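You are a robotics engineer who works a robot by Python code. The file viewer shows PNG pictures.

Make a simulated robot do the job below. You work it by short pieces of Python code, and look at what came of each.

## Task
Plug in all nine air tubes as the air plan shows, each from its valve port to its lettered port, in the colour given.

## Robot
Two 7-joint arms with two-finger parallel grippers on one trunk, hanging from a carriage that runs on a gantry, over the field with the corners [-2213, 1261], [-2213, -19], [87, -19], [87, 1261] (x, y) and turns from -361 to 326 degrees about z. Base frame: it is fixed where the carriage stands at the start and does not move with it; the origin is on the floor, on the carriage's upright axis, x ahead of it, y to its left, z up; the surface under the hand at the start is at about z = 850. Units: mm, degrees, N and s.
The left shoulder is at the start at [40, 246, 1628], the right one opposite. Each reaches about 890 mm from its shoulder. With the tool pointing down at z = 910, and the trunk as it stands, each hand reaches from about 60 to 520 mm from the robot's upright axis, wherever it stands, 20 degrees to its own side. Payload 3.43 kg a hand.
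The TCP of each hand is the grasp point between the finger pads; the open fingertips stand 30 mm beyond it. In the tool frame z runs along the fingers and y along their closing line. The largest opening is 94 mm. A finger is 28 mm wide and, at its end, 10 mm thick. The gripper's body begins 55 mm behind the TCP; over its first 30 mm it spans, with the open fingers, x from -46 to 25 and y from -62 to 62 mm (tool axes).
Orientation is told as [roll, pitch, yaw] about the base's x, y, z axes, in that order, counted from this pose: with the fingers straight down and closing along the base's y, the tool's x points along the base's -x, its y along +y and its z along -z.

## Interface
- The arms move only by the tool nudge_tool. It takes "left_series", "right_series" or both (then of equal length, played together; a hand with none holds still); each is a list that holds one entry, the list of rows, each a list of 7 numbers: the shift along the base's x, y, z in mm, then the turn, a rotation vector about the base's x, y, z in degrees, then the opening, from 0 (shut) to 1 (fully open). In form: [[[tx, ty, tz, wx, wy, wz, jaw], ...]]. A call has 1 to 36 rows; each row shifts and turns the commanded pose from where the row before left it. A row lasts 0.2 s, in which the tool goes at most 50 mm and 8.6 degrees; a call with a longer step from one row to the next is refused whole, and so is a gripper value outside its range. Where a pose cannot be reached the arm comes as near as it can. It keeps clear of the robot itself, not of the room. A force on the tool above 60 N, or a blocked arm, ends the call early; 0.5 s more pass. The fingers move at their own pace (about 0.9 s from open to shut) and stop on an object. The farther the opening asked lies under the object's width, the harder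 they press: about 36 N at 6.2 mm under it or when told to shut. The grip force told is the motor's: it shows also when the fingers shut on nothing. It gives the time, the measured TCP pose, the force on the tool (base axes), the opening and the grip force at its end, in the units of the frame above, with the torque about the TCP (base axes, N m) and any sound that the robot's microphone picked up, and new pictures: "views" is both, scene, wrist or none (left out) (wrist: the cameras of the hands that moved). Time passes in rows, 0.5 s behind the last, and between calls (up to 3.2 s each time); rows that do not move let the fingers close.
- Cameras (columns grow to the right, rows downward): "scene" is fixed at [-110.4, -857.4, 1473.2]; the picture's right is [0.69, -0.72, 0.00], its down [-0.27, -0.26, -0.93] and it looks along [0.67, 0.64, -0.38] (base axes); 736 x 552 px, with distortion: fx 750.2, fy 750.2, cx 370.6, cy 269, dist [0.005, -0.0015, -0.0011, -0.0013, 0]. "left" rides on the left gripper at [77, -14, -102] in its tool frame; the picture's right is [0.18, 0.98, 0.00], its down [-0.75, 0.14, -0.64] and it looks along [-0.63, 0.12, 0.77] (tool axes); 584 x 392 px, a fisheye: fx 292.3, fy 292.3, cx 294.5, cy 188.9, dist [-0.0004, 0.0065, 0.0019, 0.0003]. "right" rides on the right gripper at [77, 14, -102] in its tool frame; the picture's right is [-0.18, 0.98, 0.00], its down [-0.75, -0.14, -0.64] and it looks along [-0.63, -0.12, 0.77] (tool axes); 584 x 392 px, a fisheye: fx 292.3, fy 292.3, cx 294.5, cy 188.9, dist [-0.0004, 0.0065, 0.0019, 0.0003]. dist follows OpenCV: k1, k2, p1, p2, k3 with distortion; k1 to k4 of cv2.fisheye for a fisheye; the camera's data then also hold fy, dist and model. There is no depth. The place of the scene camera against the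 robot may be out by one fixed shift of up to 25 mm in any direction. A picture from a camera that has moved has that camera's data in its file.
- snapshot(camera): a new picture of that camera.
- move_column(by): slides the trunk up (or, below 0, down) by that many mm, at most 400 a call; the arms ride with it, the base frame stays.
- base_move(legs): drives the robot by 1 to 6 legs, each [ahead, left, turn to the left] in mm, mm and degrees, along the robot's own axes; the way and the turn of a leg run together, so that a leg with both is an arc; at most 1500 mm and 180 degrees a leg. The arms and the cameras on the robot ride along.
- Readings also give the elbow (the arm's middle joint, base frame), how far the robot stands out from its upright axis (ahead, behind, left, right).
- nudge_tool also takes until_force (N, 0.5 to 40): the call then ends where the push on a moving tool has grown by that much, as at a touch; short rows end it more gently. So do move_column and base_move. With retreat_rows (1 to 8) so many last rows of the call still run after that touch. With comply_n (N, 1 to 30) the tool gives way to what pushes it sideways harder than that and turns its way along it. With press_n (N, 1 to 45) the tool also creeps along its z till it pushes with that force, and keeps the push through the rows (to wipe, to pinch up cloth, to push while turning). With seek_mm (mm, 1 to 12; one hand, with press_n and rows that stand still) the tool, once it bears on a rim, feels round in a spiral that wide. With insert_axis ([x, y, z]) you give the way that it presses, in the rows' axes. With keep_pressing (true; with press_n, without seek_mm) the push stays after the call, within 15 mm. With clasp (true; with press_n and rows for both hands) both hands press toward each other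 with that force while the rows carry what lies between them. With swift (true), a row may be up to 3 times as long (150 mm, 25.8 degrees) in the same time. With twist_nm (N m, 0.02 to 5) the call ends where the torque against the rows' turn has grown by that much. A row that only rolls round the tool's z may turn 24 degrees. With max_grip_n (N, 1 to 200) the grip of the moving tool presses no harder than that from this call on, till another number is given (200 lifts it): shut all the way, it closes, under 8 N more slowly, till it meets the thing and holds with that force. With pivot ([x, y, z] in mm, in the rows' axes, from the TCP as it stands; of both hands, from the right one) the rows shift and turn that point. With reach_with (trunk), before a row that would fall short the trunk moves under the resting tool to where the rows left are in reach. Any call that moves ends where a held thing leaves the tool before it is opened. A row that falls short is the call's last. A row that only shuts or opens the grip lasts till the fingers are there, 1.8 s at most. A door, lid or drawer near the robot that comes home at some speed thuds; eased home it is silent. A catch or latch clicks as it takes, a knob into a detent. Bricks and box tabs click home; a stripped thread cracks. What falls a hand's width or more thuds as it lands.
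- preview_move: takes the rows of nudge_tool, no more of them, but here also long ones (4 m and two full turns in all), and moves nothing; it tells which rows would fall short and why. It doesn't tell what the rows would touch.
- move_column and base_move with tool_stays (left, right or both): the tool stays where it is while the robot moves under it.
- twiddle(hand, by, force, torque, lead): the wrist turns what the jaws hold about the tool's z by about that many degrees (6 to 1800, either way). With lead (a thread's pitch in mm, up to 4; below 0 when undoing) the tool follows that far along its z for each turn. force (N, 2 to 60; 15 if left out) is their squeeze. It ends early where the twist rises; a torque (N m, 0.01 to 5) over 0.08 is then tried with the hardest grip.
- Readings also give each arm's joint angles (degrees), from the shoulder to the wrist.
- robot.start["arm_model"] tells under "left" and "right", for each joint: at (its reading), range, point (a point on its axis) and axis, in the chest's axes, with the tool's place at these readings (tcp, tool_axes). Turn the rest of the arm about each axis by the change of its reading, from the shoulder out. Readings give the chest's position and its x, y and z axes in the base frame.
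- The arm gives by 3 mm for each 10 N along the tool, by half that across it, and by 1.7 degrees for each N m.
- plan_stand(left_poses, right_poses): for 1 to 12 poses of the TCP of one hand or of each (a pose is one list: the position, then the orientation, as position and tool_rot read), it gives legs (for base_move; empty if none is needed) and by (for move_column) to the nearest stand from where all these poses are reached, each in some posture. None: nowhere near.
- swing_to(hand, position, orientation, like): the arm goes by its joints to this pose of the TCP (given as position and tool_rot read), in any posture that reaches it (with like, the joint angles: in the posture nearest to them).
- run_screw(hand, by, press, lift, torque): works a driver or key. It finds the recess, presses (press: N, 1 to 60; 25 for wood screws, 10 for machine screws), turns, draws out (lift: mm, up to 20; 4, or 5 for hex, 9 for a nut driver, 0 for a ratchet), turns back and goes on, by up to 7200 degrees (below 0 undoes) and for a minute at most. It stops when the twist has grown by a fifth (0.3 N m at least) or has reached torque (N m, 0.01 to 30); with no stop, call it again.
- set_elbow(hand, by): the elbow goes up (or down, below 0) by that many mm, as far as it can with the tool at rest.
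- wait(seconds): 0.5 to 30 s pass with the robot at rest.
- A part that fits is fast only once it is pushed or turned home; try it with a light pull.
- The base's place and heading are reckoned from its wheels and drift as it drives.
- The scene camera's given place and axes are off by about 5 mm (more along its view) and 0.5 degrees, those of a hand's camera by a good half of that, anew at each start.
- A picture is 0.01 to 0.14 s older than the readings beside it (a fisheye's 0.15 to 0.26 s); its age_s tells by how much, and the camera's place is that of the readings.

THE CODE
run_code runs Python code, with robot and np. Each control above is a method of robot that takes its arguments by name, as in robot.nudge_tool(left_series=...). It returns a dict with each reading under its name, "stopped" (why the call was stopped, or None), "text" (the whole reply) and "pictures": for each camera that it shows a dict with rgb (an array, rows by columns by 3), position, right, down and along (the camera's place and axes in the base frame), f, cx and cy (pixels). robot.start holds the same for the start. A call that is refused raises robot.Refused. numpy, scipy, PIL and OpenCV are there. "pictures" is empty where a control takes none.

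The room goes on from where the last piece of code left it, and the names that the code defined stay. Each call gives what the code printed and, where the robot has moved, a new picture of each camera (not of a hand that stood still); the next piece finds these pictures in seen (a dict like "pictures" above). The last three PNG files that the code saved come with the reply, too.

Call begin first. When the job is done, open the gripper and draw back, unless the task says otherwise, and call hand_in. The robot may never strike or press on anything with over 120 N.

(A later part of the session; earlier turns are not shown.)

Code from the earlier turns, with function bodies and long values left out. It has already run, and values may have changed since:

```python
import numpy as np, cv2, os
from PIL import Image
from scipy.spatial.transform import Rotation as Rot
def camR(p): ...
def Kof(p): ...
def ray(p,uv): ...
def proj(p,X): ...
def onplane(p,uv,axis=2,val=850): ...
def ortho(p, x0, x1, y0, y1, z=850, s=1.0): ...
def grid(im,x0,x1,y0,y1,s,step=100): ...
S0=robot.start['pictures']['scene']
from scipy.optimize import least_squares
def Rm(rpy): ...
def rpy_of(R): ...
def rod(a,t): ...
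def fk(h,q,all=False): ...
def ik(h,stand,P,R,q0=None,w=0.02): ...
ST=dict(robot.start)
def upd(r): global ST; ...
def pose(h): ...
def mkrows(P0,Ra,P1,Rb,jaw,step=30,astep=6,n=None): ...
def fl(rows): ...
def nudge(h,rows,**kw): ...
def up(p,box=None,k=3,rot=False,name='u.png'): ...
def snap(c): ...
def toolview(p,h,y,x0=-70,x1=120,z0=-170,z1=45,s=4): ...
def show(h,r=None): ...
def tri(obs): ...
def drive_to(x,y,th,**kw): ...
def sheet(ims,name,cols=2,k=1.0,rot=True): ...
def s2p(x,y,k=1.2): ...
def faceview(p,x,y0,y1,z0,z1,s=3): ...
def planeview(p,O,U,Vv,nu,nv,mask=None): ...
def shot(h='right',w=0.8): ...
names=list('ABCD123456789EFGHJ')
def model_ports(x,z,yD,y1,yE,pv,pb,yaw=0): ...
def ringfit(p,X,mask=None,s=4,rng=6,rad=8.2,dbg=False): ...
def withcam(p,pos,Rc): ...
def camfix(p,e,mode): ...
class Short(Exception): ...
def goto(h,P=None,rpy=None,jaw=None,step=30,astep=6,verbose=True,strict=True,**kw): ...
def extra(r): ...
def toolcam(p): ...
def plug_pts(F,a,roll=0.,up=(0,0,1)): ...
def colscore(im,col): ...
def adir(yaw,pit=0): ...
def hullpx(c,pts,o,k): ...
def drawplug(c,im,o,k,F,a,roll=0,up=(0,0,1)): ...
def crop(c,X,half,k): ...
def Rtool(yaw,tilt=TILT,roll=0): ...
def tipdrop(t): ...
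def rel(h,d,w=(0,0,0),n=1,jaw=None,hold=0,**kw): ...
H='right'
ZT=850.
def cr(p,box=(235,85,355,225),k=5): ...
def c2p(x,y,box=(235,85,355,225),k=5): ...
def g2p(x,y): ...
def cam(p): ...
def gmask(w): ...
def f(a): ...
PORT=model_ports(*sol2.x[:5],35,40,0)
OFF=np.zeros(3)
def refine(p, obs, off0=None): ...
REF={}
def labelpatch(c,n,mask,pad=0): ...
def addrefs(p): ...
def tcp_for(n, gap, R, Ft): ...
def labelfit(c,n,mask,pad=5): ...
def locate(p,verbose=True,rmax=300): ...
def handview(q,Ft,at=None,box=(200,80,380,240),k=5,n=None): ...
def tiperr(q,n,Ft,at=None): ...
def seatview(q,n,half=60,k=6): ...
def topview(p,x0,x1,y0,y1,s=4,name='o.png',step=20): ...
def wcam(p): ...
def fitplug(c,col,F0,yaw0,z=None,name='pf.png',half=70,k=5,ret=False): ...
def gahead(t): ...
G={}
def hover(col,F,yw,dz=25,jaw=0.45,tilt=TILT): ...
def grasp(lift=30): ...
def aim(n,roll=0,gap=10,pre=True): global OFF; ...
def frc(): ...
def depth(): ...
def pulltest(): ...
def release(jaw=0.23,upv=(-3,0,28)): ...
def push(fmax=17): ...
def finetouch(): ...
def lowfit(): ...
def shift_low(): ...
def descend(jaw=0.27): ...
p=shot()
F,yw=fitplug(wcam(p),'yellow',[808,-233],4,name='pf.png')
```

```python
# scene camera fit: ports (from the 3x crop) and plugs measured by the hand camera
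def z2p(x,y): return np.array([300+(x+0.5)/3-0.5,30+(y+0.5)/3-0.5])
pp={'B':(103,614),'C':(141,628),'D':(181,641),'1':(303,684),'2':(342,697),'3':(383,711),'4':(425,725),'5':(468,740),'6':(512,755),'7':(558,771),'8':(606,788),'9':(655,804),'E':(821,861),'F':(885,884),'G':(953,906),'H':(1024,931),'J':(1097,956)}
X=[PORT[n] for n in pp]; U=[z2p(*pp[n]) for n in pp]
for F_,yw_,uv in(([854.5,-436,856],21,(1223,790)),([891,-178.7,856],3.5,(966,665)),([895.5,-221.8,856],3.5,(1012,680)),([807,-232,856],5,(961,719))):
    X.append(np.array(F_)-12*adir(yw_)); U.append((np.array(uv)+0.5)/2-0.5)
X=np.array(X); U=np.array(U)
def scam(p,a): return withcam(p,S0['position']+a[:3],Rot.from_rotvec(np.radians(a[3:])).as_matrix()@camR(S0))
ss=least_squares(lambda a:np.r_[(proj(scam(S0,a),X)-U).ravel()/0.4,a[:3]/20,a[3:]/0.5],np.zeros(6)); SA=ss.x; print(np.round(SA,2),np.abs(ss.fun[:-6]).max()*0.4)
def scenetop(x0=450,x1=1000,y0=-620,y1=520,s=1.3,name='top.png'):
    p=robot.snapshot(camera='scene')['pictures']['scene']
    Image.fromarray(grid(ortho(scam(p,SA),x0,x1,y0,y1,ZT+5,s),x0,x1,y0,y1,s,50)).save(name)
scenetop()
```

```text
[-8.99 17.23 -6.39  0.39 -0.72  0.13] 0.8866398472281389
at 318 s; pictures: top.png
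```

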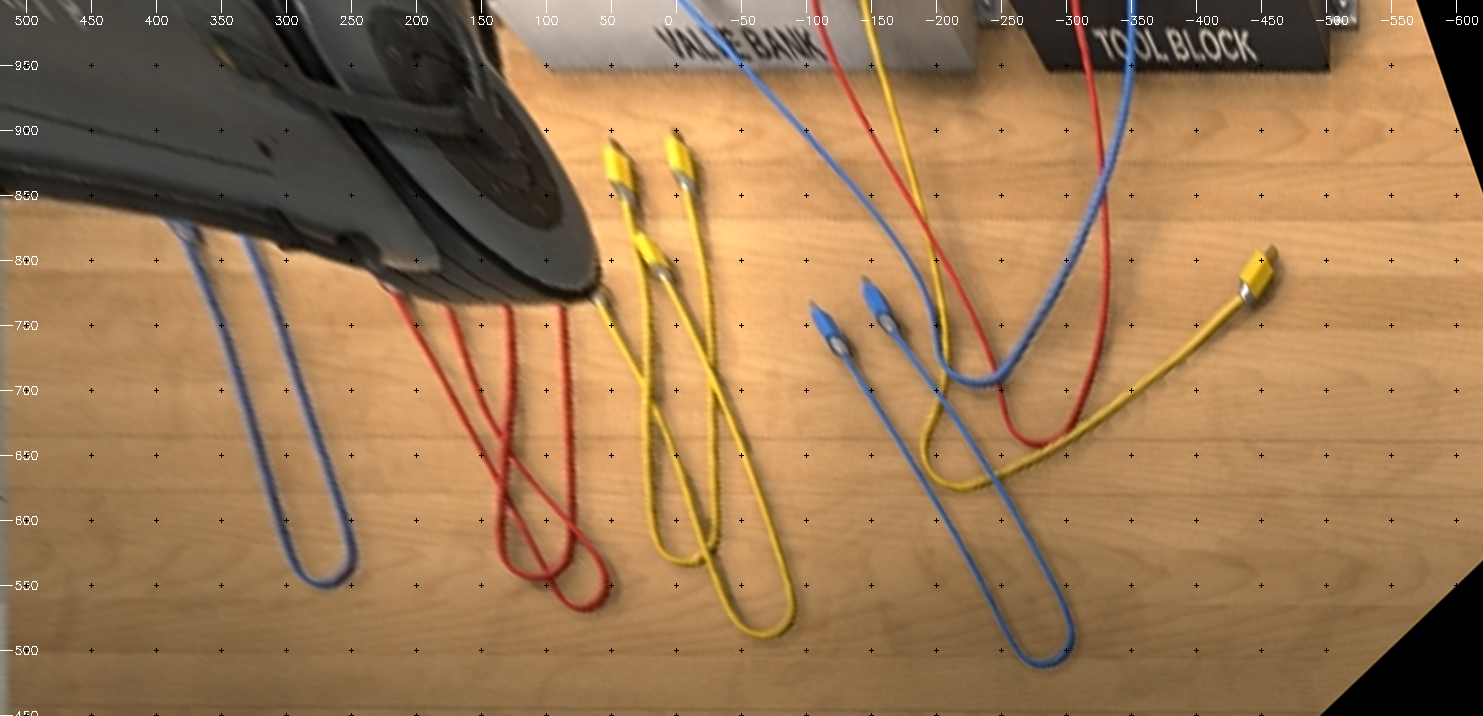

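```python
goto(H,[850,-380,975],Rtool(-10,15),jaw=0.6)
goto(H,[780,-440,940],Rtool(-30,12),jaw=0.7); p=shot()
F,yw=fitplug(wcam(p),'yellow',[800,-453],-30,name='pf.png'); print(F,yw)
hover('yellow',F,yw); descend()
```

```text
right t 319.6 P [849.6, -380.2, 973.6] rot [0.2, -15.1, -10.1] F [-0.3, -0.5, 0.7] T [-0.02, -0.01, -0.02] w 56.6 0.1 stop: None []
right t 320.9 P [779.0, -438.4, 940.7] rot [0.0, -11.9, -29.7] F [0.5, -0.5, 0.1] T [0.0, 0.05, 0.03] w 65.5 0.1 stop: None []
[ 800.74362461 -452.00081358  856.        ] -33.31178707626674
right t 322.6 P [782.1, -442.2, 908.2] rot [0.0, -10.1, -32.9] F [0.0, 0.2, 0.8] T [0.01, 0.0, -0.02] w 42.4 0.1 stop: None []
hover fit [ 801.5 -454.   856. ] -33.2 [7.3, 26.6, 67.6, 76.7, 21.6, -94.4, -13.1]
mid fit [ 800.6 -452.7  856. ] -32.1 corr [-0.9  1.3  0. ]
table at 849.8 by picture 849.5 [-0.9, -0.1, 0.2]
low fit rel [ 22.    0.6 -26. ] 1.3
at 330 s; pictures: scene, right, pf.png, c.png
```

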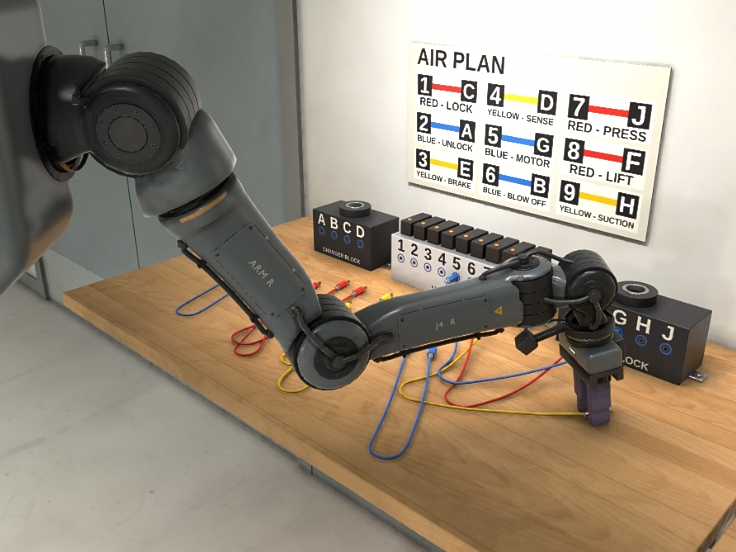

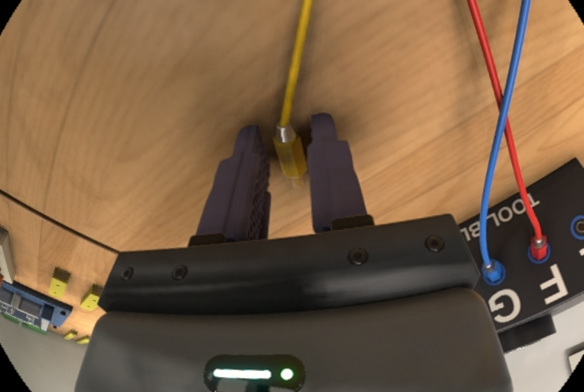

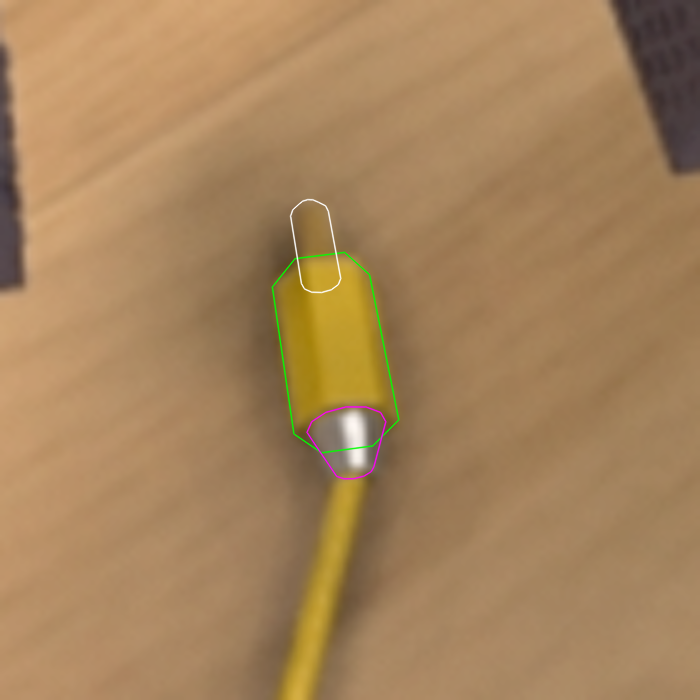

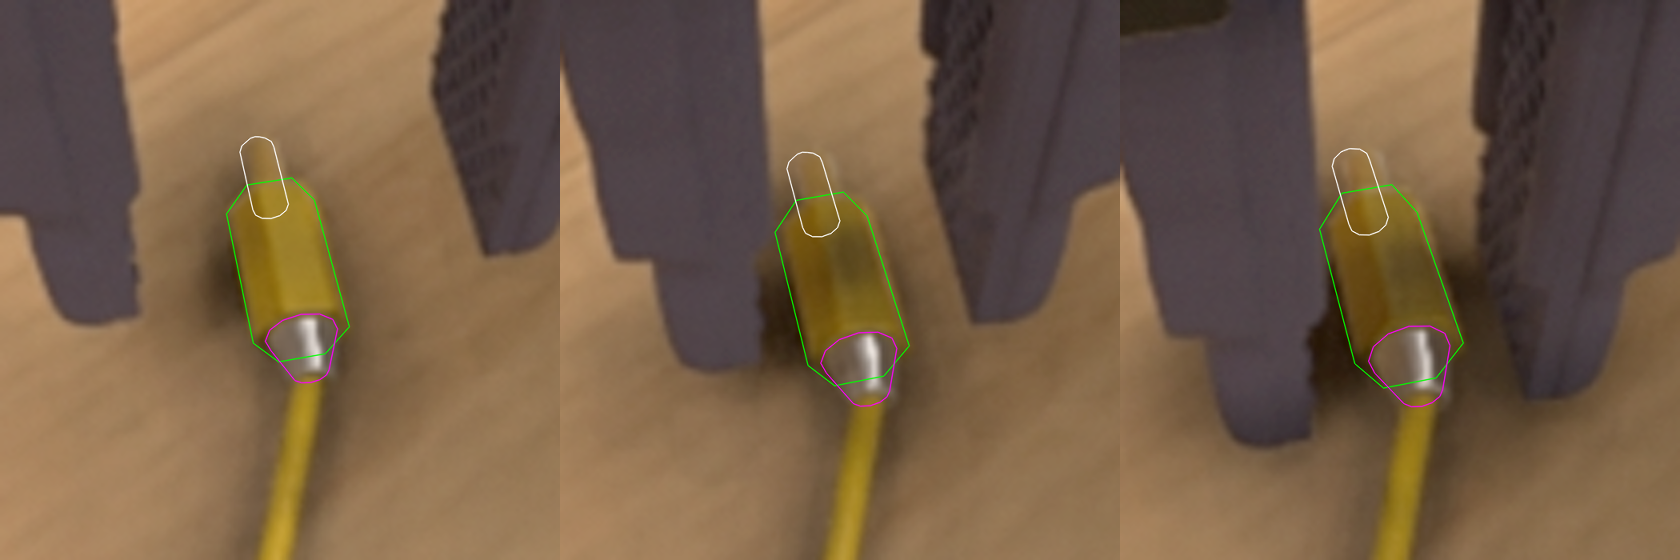

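```python
grasp(20)
stand=lambda:(*ST['chest position'][:2],ST['robot x, y, heading'][2],ST['chest position'][2])
for n in 'HJ':
  for roll in(0,-10,-18,-25):
    R=Rtool(0,10,roll); P=PORT[n]+[8,0,0]-R@G['Ft']
    q_,e_=ik('right',stand(),P,R,np.array(ST['right_joint angles'])); print(n,roll,np.round(q_),round(e_,1))
```

```text
grip 12.2 36.4
right t 331.8 P [781.7, -439.8, 901.6] rot [0.0, -10.0, -33.5] F [-0.2, 0.3, -0.4] T [0.02, 0.0, 0.02] w 12.2 36.3 stop: None []
H 0 [ 43.  59.  47.  11.   0. -68. -25.] 3.9
H -10 [ 34.  52.  43.  26.   4. -73. -22.] 0.1
H -18 [ 30.  49.  37.  33.   7. -73. -19.] 0.0
H -25 [ 27.  48.  29.  35.  10. -73. -16.] 0.0
J 0 [ 39.  61.  52.  10.  -0. -66. -28.] 16.1
J -10 [ 41.  59.  39.  10.   0. -64. -22.] 5.5
J -18 [ 37.  56.  33.  17.   3. -65. -19.] 0.2
J -25 [ 31.  53.  29.  25.   6. -67. -17.] 0.1
at 333 s; pictures: scene, right, h.png
```

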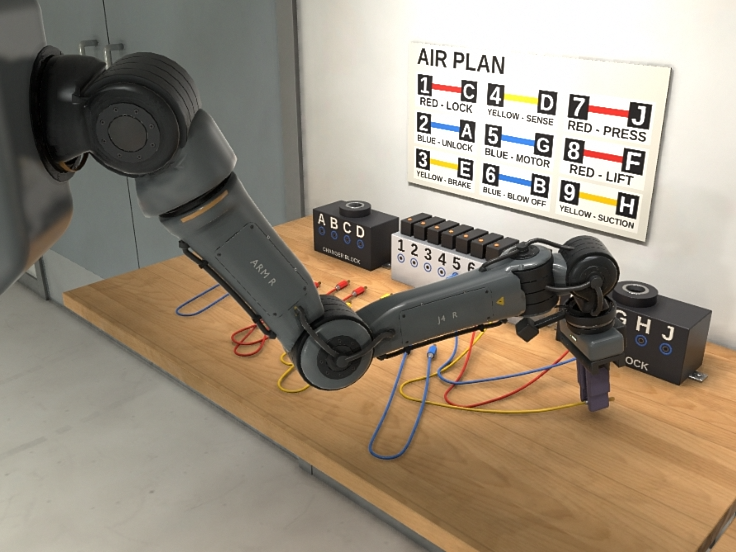

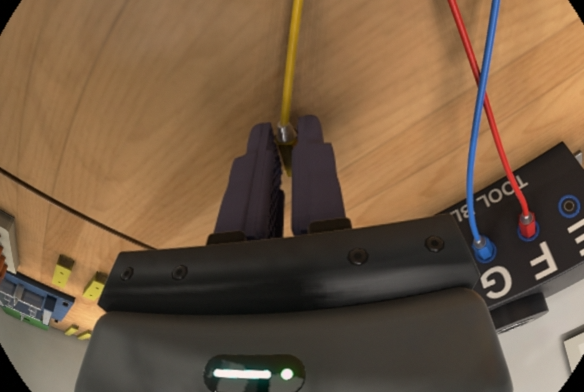

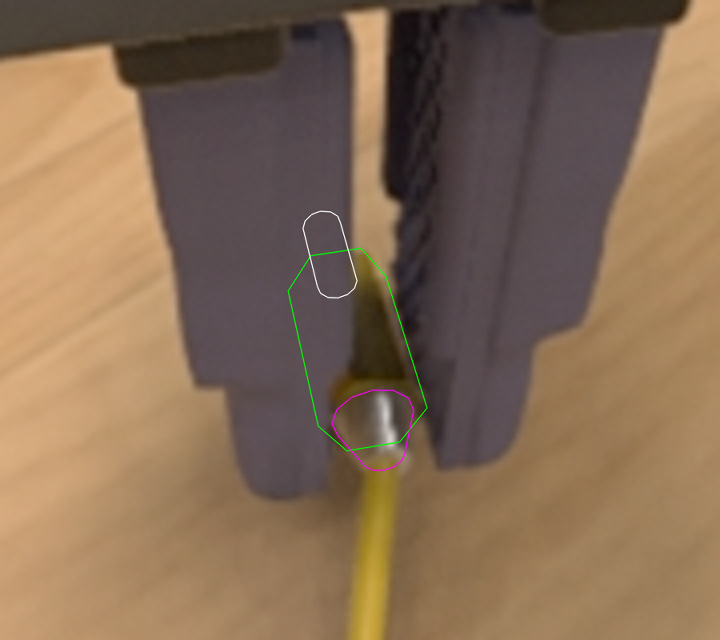

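```python
goto(H,[850,-425,940],Rtool(0,10,-15),step=12,astep=4)
aim('H',roll=-15); push(); pulltest(); release(upv=rod([1,0,0],np.radians(-15))@[-3,0,30])
```

```text
right t 334.9 P [850.1, -426.7, 940.5] rot [-15.4, -9.6, 2.5] F [0.8, -0.3, 0.2] T [0.03, 0.03, 0.02] w 12.2 36.3 stop: None []
locate [ 0.36 -0.06  0.02 -0.05 -0.   -0.01] oE:0.1 LE:0.1
 tip [-9.63 -0.59 -0.96] dw [-0.3  0.   0.2] [-0.5, -0.2, 0.3]
 tip [-3.38 -0.01  0.55] dw [-0.3  0.1  0.2] [-0.1, 0.1, -1.8]
 tip [-3.38  0.06  0.48] dw [-0.3  0.   0.2] [0.1, 0.8, -0.9]
 tip [-4.68  0.18 -0.7 ] dw [-0.3  0.   0.2] [-0.6, -0.1, 1.1]
1.0:[0.1, 0.6, 0.0] | 2.5:[-0.4, 0.4, -2.9] | 4.0:[-2.1, -0.9, -2.0] | 5.5:[-3.8, 0.0, 0.2] | 7.0:[-2.2, 1.0, -1.0] | 8.5:[-3.0, 0.0, 0.2] | 10.0:[-6.4, 0.7, 0.8] | 11.5:[-7.7, 0.2, 2.8] | 13.0:[-10.9, 1.0, 3.9] | 14.5:[-12.4, 0.2, 4.4] | 16.0:[-7.9, 1.5, 1.3]['heard: snap'] | 17.5:[-10.0, 1.6, 2.6] | 19.0:[-18.1, 2.7, 7.1]
snap True depth [14.87 -0.13 -0.97]
pull [ 4.9 -0.3 -2.2] depth [14.77 -0.09 -0.84]
rest [-0.3 -0.4 -0.7]
open force [-0.8 -0.5  0.6]
at 366 s; pictures: scene, right, h.png, s.png
```

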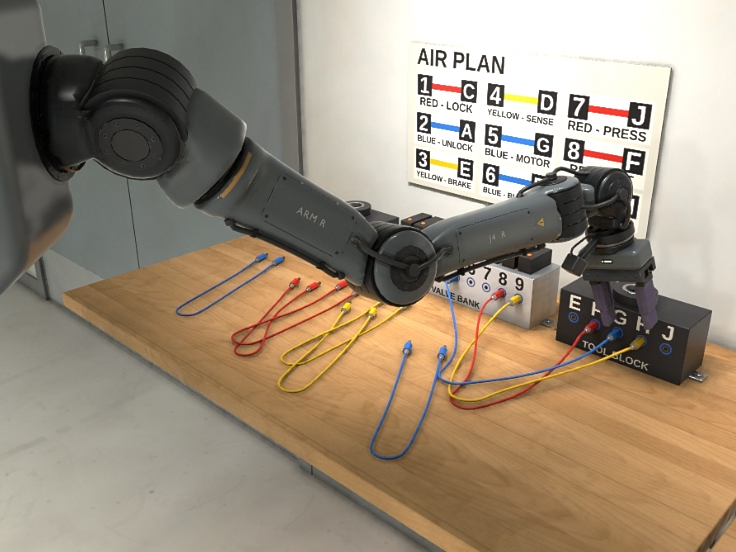

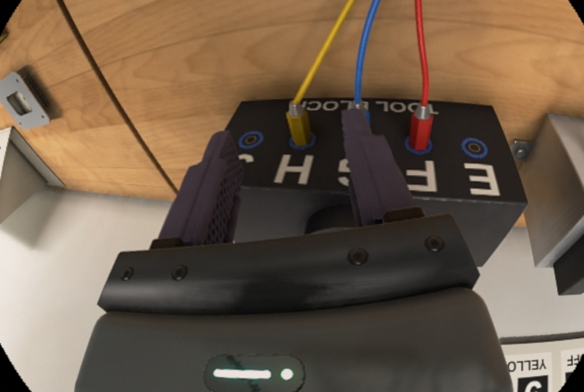

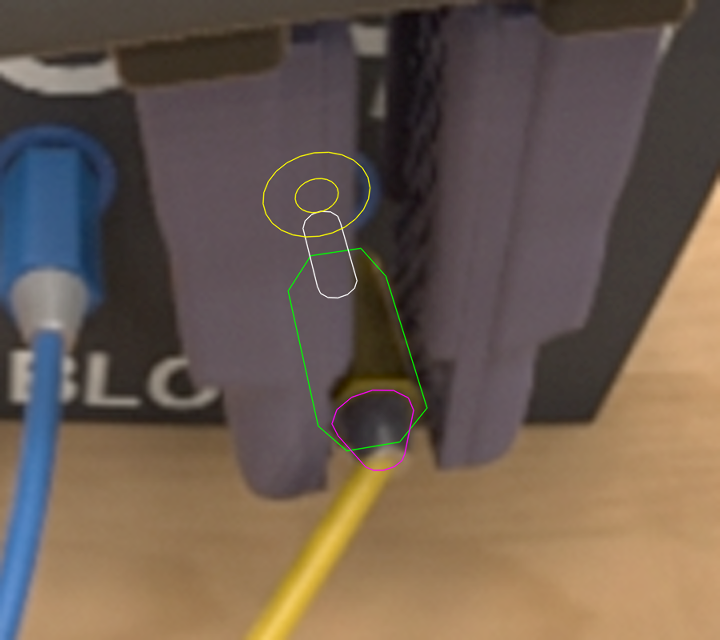

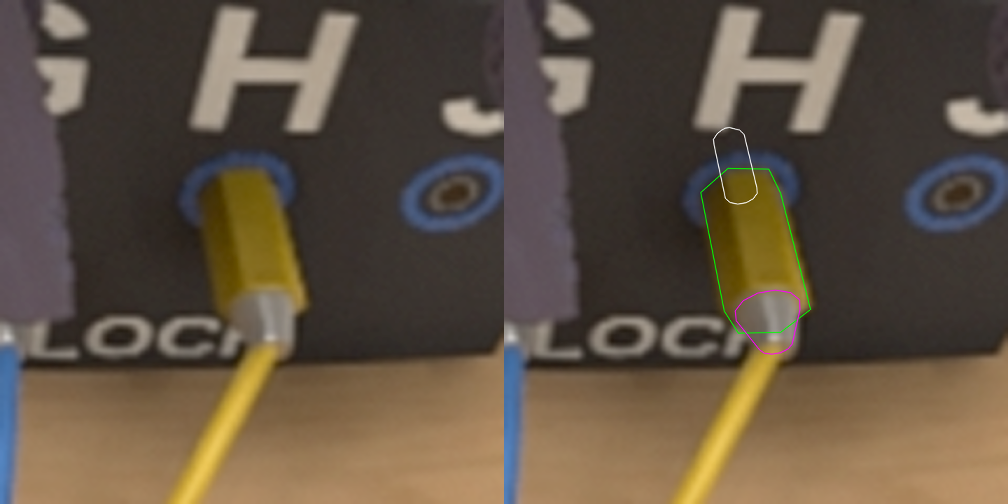

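```python
goto(H,[860,-380,990],Rtool(0,20),jaw=1.0)
goto(H,[760,-50,970],Rtool(0,25),jaw=1.0)
goto(H,[650,-10,915],Rtool(0,15)); pa=shot(); print(ST['right_joint angles'],ST['right_elbow'])
goto(H,[640,115,915],Rtool(0,15)); pb=shot(); print(ST['right_joint angles'],ST['right_elbow'])
sheet([pb['rgb'][:240,100:500],pa['rgb'][:240,100:500]],'v.png',1,3.2)
```

```text
right t 367.4 P [859.9, -379.8, 989.7] rot [-0.3, -20.2, 0.4] F [-0.2, -0.8, 0.1] T [0.02, -0.04, 0.02] w 94.0 0.1 stop: None []
right t 370.2 P [761.2, -50.7, 969.7] rot [-0.1, -24.4, -0.5] F [0.2, 0.3, -0.5] T [0.0, -0.02, 0.01] w 94.0 0.1 stop: None []
right t 371.6 P [650.4, -10.7, 916.0] rot [0.1, -15.4, 0.3] F [0.4, -0.2, -0.1] T [0.02, 0.03, -0.03] w 94.0 0.0 stop: None []
[-7.5, 12.1, 8.2, 117.9, 18.9, -100.3, 21.2] [332.1, -223.2, 992.4]
right t 373.8 P [637.9, 113.7, 915.0] rot [0.0, -15.2, -0.3] F [0.3, -0.1, 0.4] T [0.0, -0.02, -0.01] w 94.0 0.1 stop: None []
[6.8, 15.4, -11.6, 106.5, 18.6, -102.2, 38.9] [390.2, -169.6, 1000.8]
at 375 s; pictures: scene, right, v.png
```

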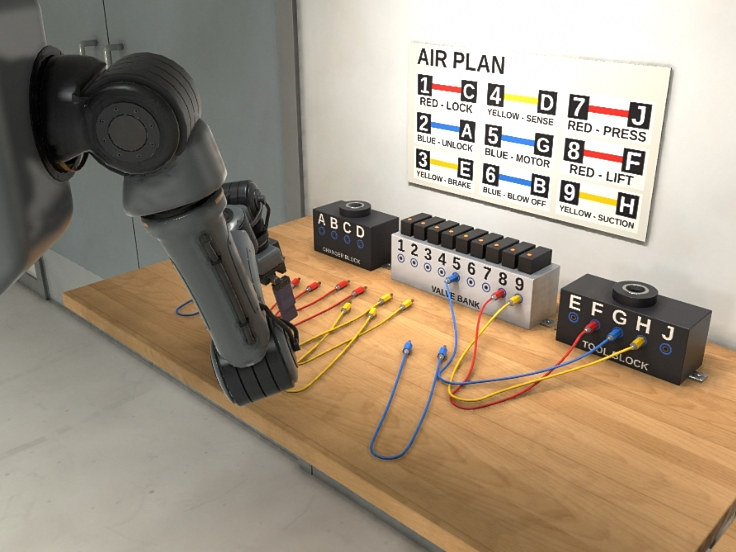

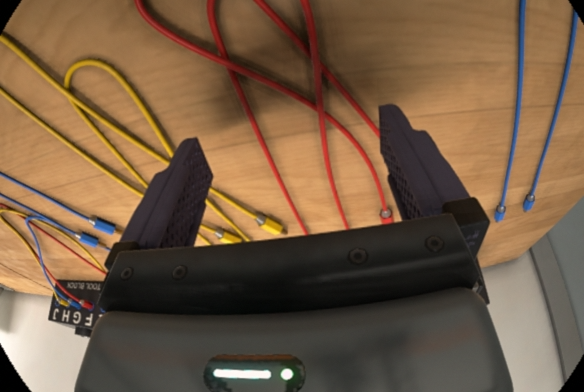

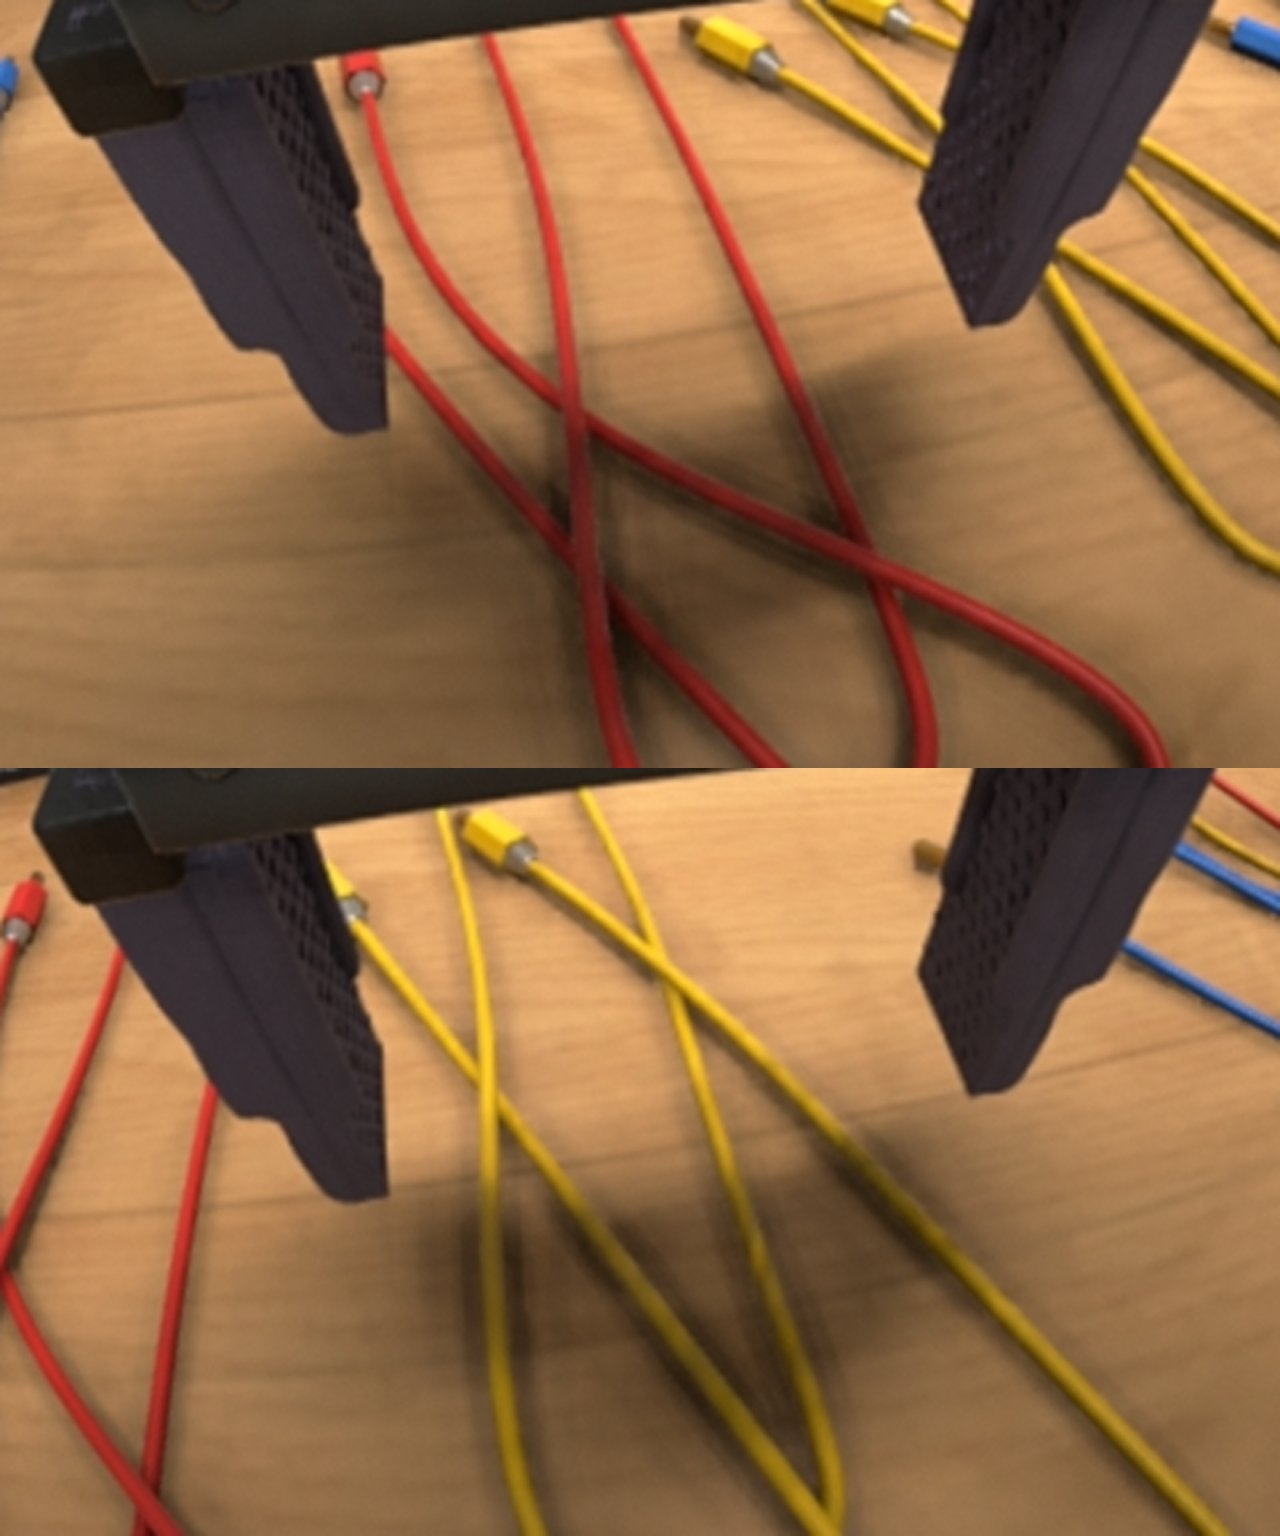

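```python
goto(H,[575,110,905],Rtool(0,15)); pb=shot(); print(ST['right_joint angles'],ST['right_elbow'])
sheet([pb['rgb'][:240,100:500]],'v.png',1,3.2)
```

```text
right t 375.7 P [574.7, 110.2, 905.1] rot [-0.1, -15.0, 0.2] F [0.1, 0.3, 0.1] T [-0.02, 0.0, -0.02] w 94.0 0.1 stop: None []
[1.0, 18.8, -19.4, 114.1, 19.9, -103.3, 46.7] [381.4, -205.5, 1001.0]
at 376 s; pictures: scene, right, v.png
```

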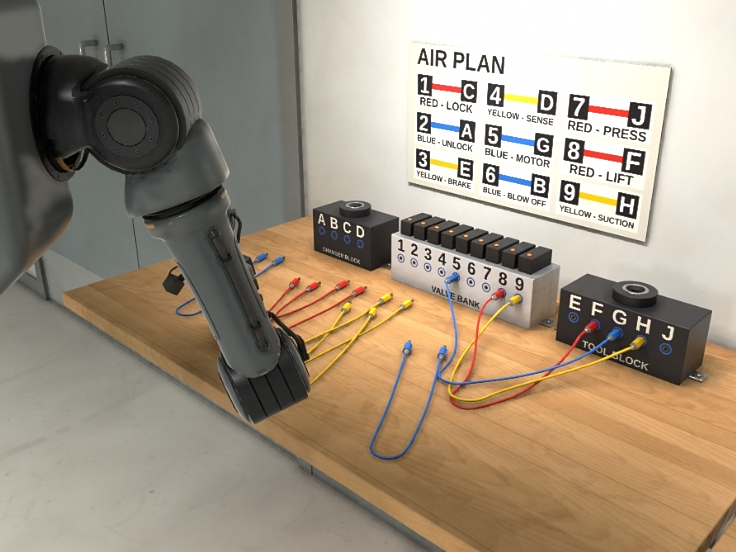

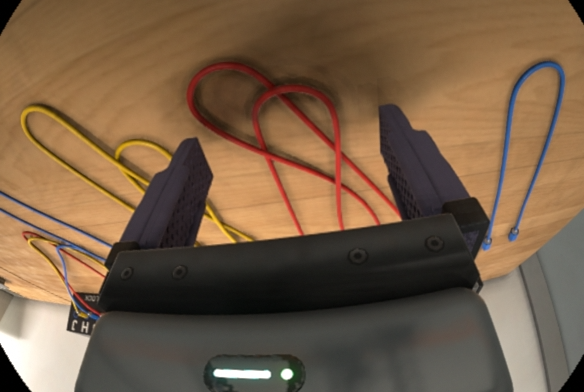

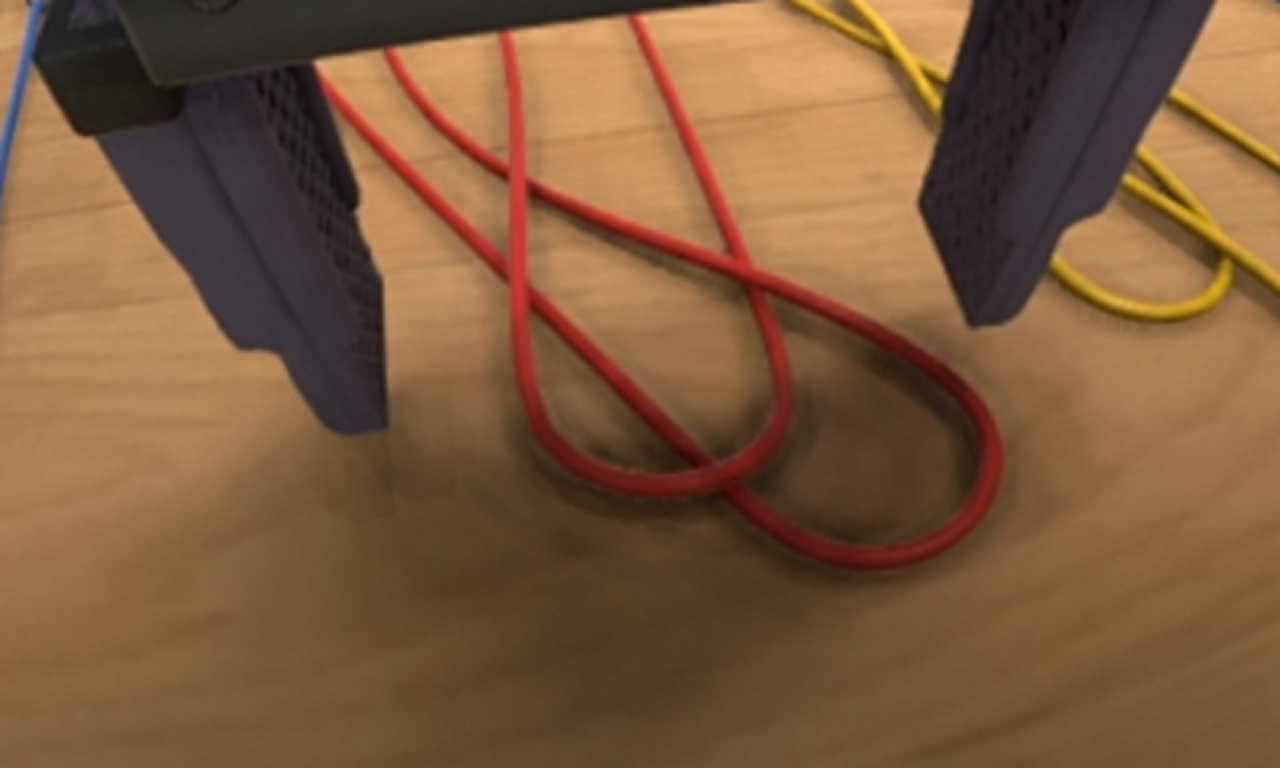

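```python
goto(H,[640,115,940],Rtool(0,22))
goto(H,[810,135,945],Rtool(3,15),jaw=0.8); p=shot(); print(ST['right_joint angles'])
topview(p,740,940,0,280)
F,yw=fitplug(wcam(p),'red',[870,147],8,name='pf.png'); print(F,yw)
```

```text
right t 377.6 P [641.0, 115.6, 941.4] rot [0.1, -21.9, 0.0] F [0.4, -0.1, 0.5] T [-0.03, 0.01, -0.02] w 94.0 0.0 stop: None []
right t 379.3 P [806.8, 134.4, 943.3] rot [0.0, -15.2, 2.9] F [-0.3, -0.7, 0.2] T [0.01, -0.02, -0.02] w 75.1 0.0 stop: None []
[29.9, 12.3, 2.8, 75.9, 10.4, -94.4, 24.2]
[867.22763635 152.33915237 856.        ] 8.983026858367044
at 380 s; pictures: scene, right, o.png, pf.png
```

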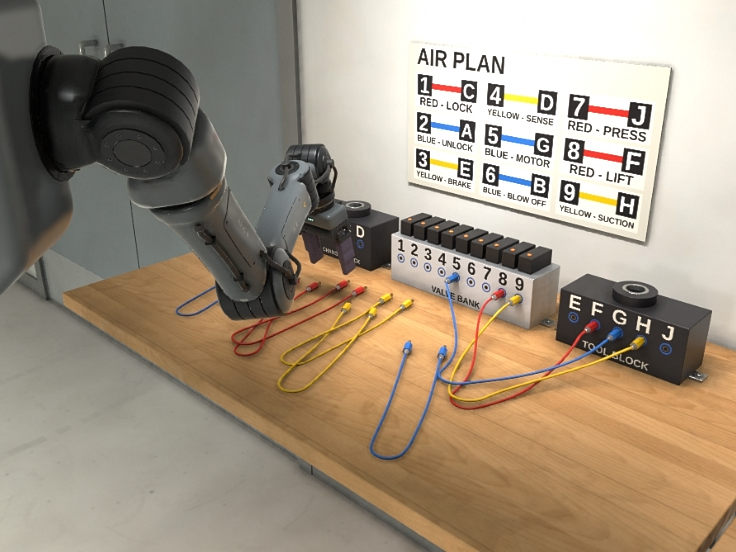

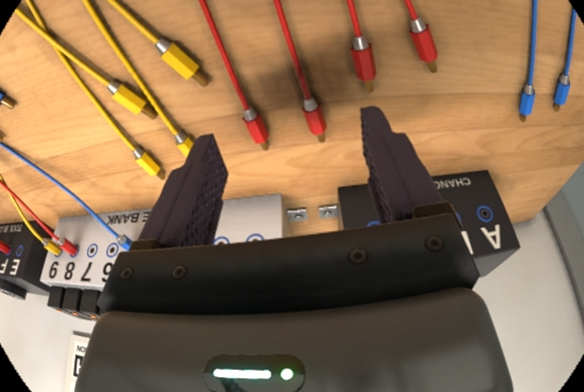

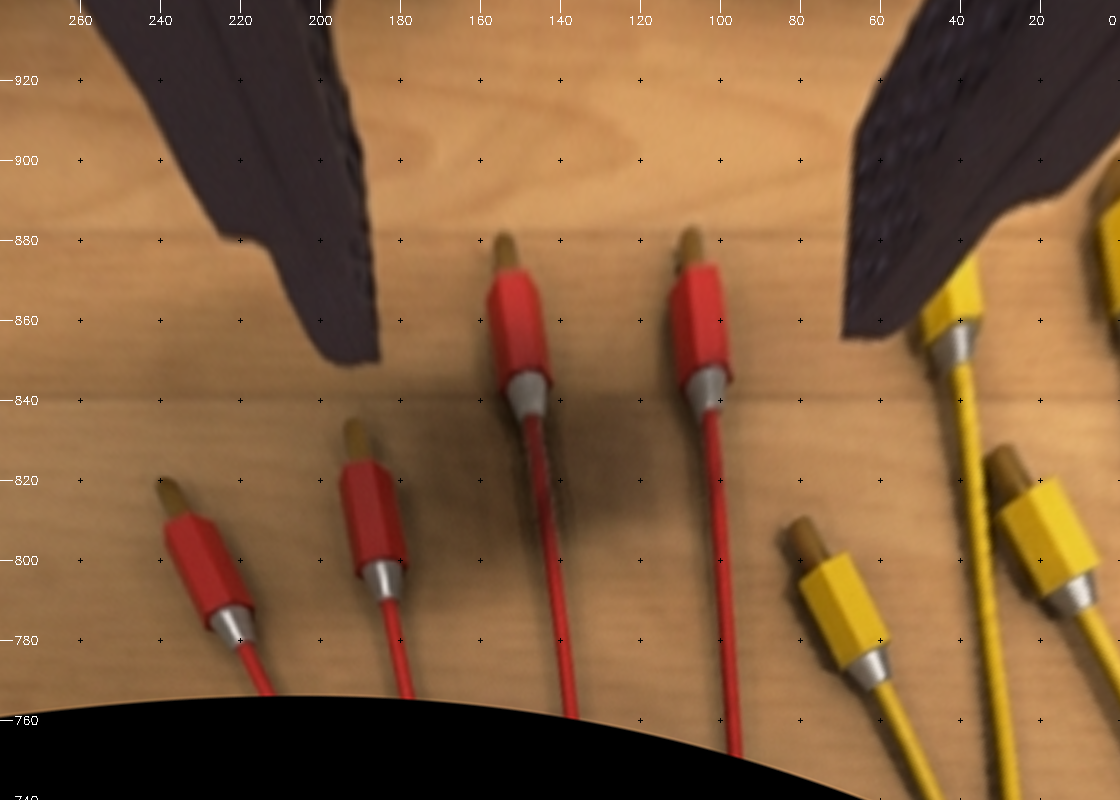

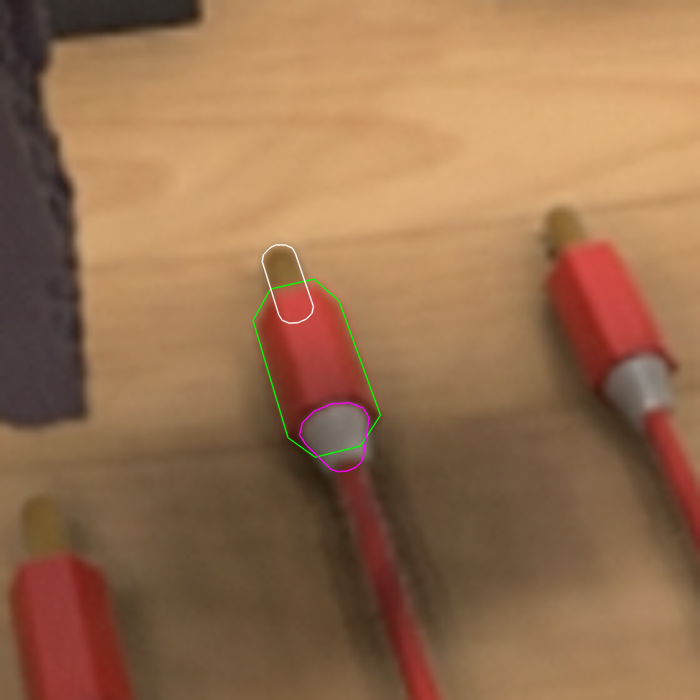

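```python
VV=[]
for P,R in(([860,90,955],Rtool(0,25)),([860,205,955],Rtool(0,28)),([855,290,955],Rtool(10,32))):
    goto(H,P,R,jaw=1.0); VV.append(shot()); addrefs(VV[-1])
print({n:round(v[1]) for n,v in REF.items()})
Image.fromarray(np.hstack([REF[n][0] for n in names if n in REF])).save('ref.png')
for p_ in VV:
    q=locate(p_)
goto(H,[830,150,945],Rtool(9,15),jaw=0.5)
hover('red',F,yw); descend()
```

```text
right t 381.1 P [859.7, 90.5, 954.5] rot [-0.2, -24.5, 0.3] F [0.2, 0.5, -0.2] T [0.0, -0.03, -0.02] w 93.9 0.0 stop: None []
[-0.24  0.11 -0.24  0.03  0.    0.1 ] 6 0.12
right t 383.1 P [861.1, 204.2, 954.8] rot [0.1, -28.5, -0.3] F [1.3, 0.9, 1.0] T [-0.01, 0.0, 0.01] w 93.9 0.1 stop: None []
[-0.12  1.59 -0.44 -0.08  0.    0.07] 3 0.05
right t 385.0 P [854.2, 291.2, 957.1] rot [-0.3, -31.8, 10.1] F [0.1, -0.4, 0.7] T [0.03, -0.03, 0.02] w 93.9 0.1 stop: None []
[ 0.76  0.76 -1.07 -0.02  0.    0.03] 3 0.04
{'4': 247, '5': 246, '6': 258, 'C': 262, 'D': 264, '2': 273, '3': 276, '9': 450, '1': 271, '7': 277, '8': 289, 'E': 247, 'F': 250, 'J': 302, 'G': 263, 'H': 274, 'A': 267, 'B': 265}
locate [-0.45  0.21 -0.16  0.02 -0.01  0.07] oB:0.1 LB:0.0 oC:0.0 LC:0.1 o1:0.1 L1:0.0 o2:0.1 L2:0.1 L3:0.1
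locate [-0.03  1.53 -0.49 -0.04  0.    0.09] oC:0.0 LC:0.0 oD:0.0 LD:0.0
locate [ 0.95  0.76 -1.15 -0.01  0.    0.03] oA:0.0 LA:0.0 oB:0.0 LB:0.0 oC:0.0 LC:0.1
right t 387.4 P [830.4, 149.5, 943.8] rot [0.4, -15.0, 9.3] F [-0.3, 0.1, 0.5] T [-0.01, 0.01, -0.01] w 46.7 0.0 stop: None []
right t 388.4 P [846.1, 149.7, 907.7] rot [-0.2, -10.1, 8.9] F [-0.4, 1.1, -0.3] T [-0.02, -0.04, 0.02] w 41.8 0.1 stop: None []
hover fit [866.1 153.1 856. ] 9.8 [39.9, 11.5, 7.3, 54.7, 3.5, -86.6, 20.0]
mid fit [865.2 152.5 856. ] 11.1 corr [-1.3  0.6  0. ]
table at 850.3 by picture 850.0 [-1.0, 0.1, -0.1]
low fit rel [ 22.5   0.  -26. ] 2.1
at 395 s; pictures: scene, right, ref.png, c.png
```

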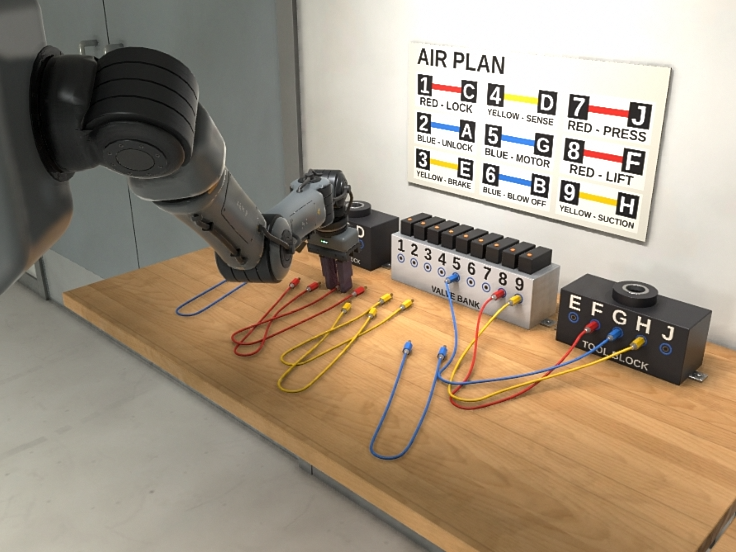

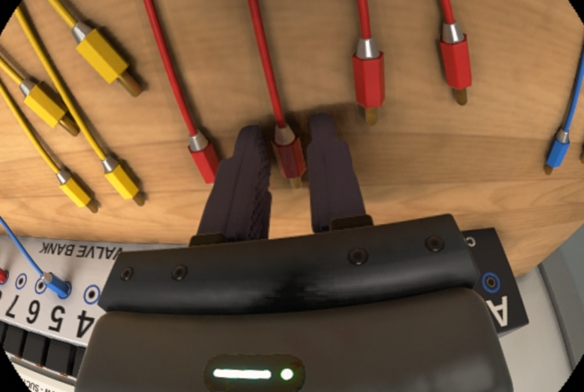

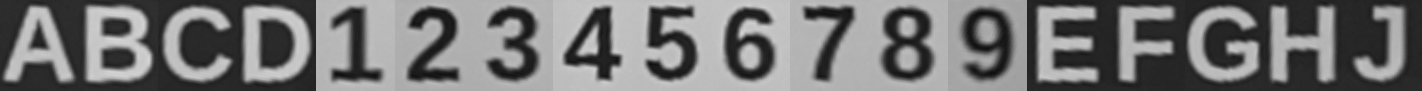

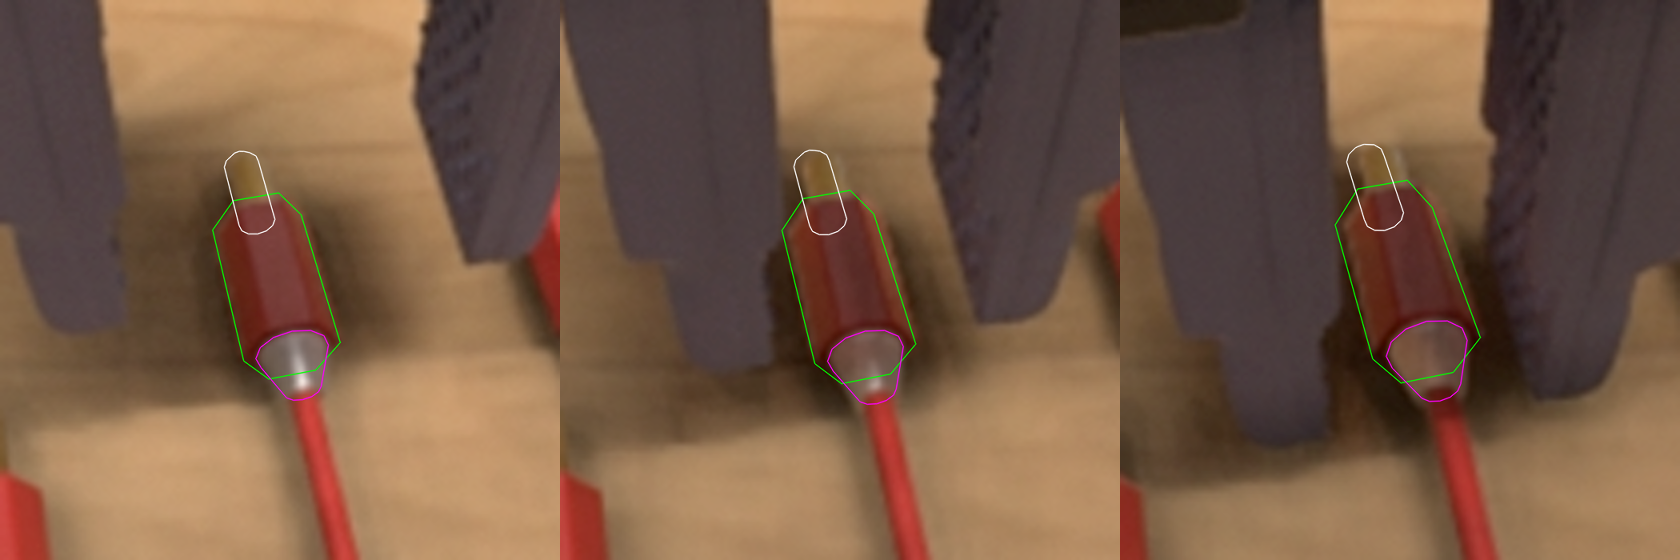

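```python
def tcp_at(F,yaw,dz=0):
    P=np.r_[F[:2],0]-G['d'][0]*adir(yaw); P[2]=ZT+tipdrop(G['tilt'])+dz; return P-OFF
def putdown(F,yaw):
    goto(H,tcp_at(F,yaw,12),Rtool(yaw,G['tilt']),step=10,verbose=False)
    r=rel(H,[0,0,-16],n=12,until_force=2.5); show(H)
    if not r['stopped']: raise Short('no touch')
    rel(H,[0,0,0.5]); rel(H,[0,0,0],jaw=0.25); rel(H,[0,0,0],hold=3)
    r=rel(H,[0,0,35],n=4)
grasp(55)
goto(H,tcp_at([848,225],22,60),Rtool(22,13),step=12)
goto(H,tcp_at([815,285],32,45),Rtool(32,11),step=12)
p=shot()
```

```text
grip 12.3 35.8
right t 397.5 P [840.7, 149.9, 937.2] rot [0.1, -9.7, 9.7] F [-1.0, -0.4, 0.3] T [0.0, 0.01, 0.0] w 12.3 36.0 stop: None []
right t 399.9 P [828.1, 216.4, 940.6] rot [-0.2, -13.6, 22.1] F [-0.3, 0.6, -0.2] T [0.01, 0.0, 0.01] w 12.3 36.2 stop: None []
right t 401.5 P [796.6, 272.9, 926.6] rot [-0.1, -11.1, 32.1] F [-0.3, 0.9, 0.0] T [0.01, 0.06, -0.03] w 12.3 35.6 stop: None []
at 402 s; pictures: scene, right, h.png
```

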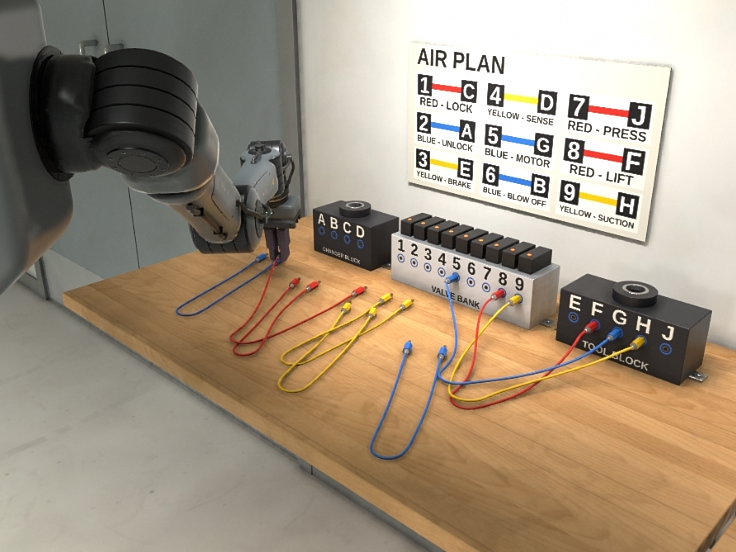

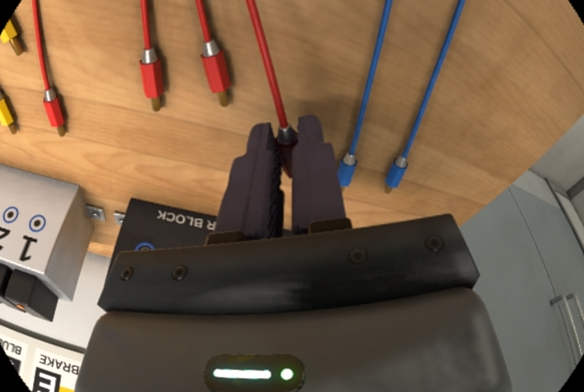

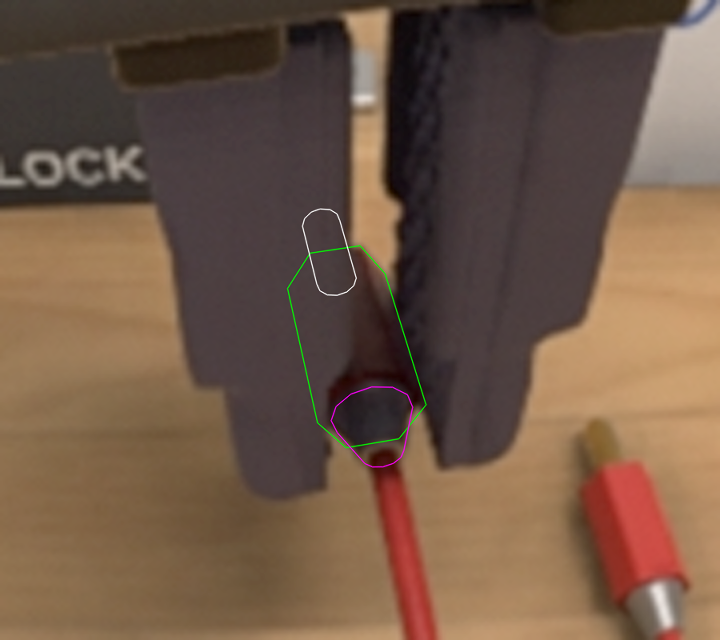

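```python
putdown([815,285],32)
goto(H,[775,195,940],Rtool(12,15),jaw=0.9); p=shot(); print(ST['right_joint angles'])
topview(p,700,920,50,330); scenetop()
```

```text
right t 406.2 P [795.8, 272.6, 882.1] rot [0.2, -9.9, 31.9] F [0.1, 0.4, 1.2] T [0.01, -0.03, 0.01] w 12.3 36.1 stop: stopped in row 12 (right hand): the force on the tool changed by as much as was asked; the commanded pose now lies on the row's line, as far along as the tool got ["stopped in row 12 (right hand): the force on the tool changed by as much as was asked; the commanded pose now lies on the row's line, as far along as the tool got"]
right t 410.8 P [775.4, 195.1, 940.5] rot [-0.1, -14.7, 11.7] F [-0.2, -0.4, 0.5] T [0.01, 0.01, -0.03] w 84.8 0.1 stop: None []
[31.5, 8.5, -1.6, 74.3, 7.2, -93.3, 23.9]
at 412 s; pictures: scene, right, o.png, top.png
```

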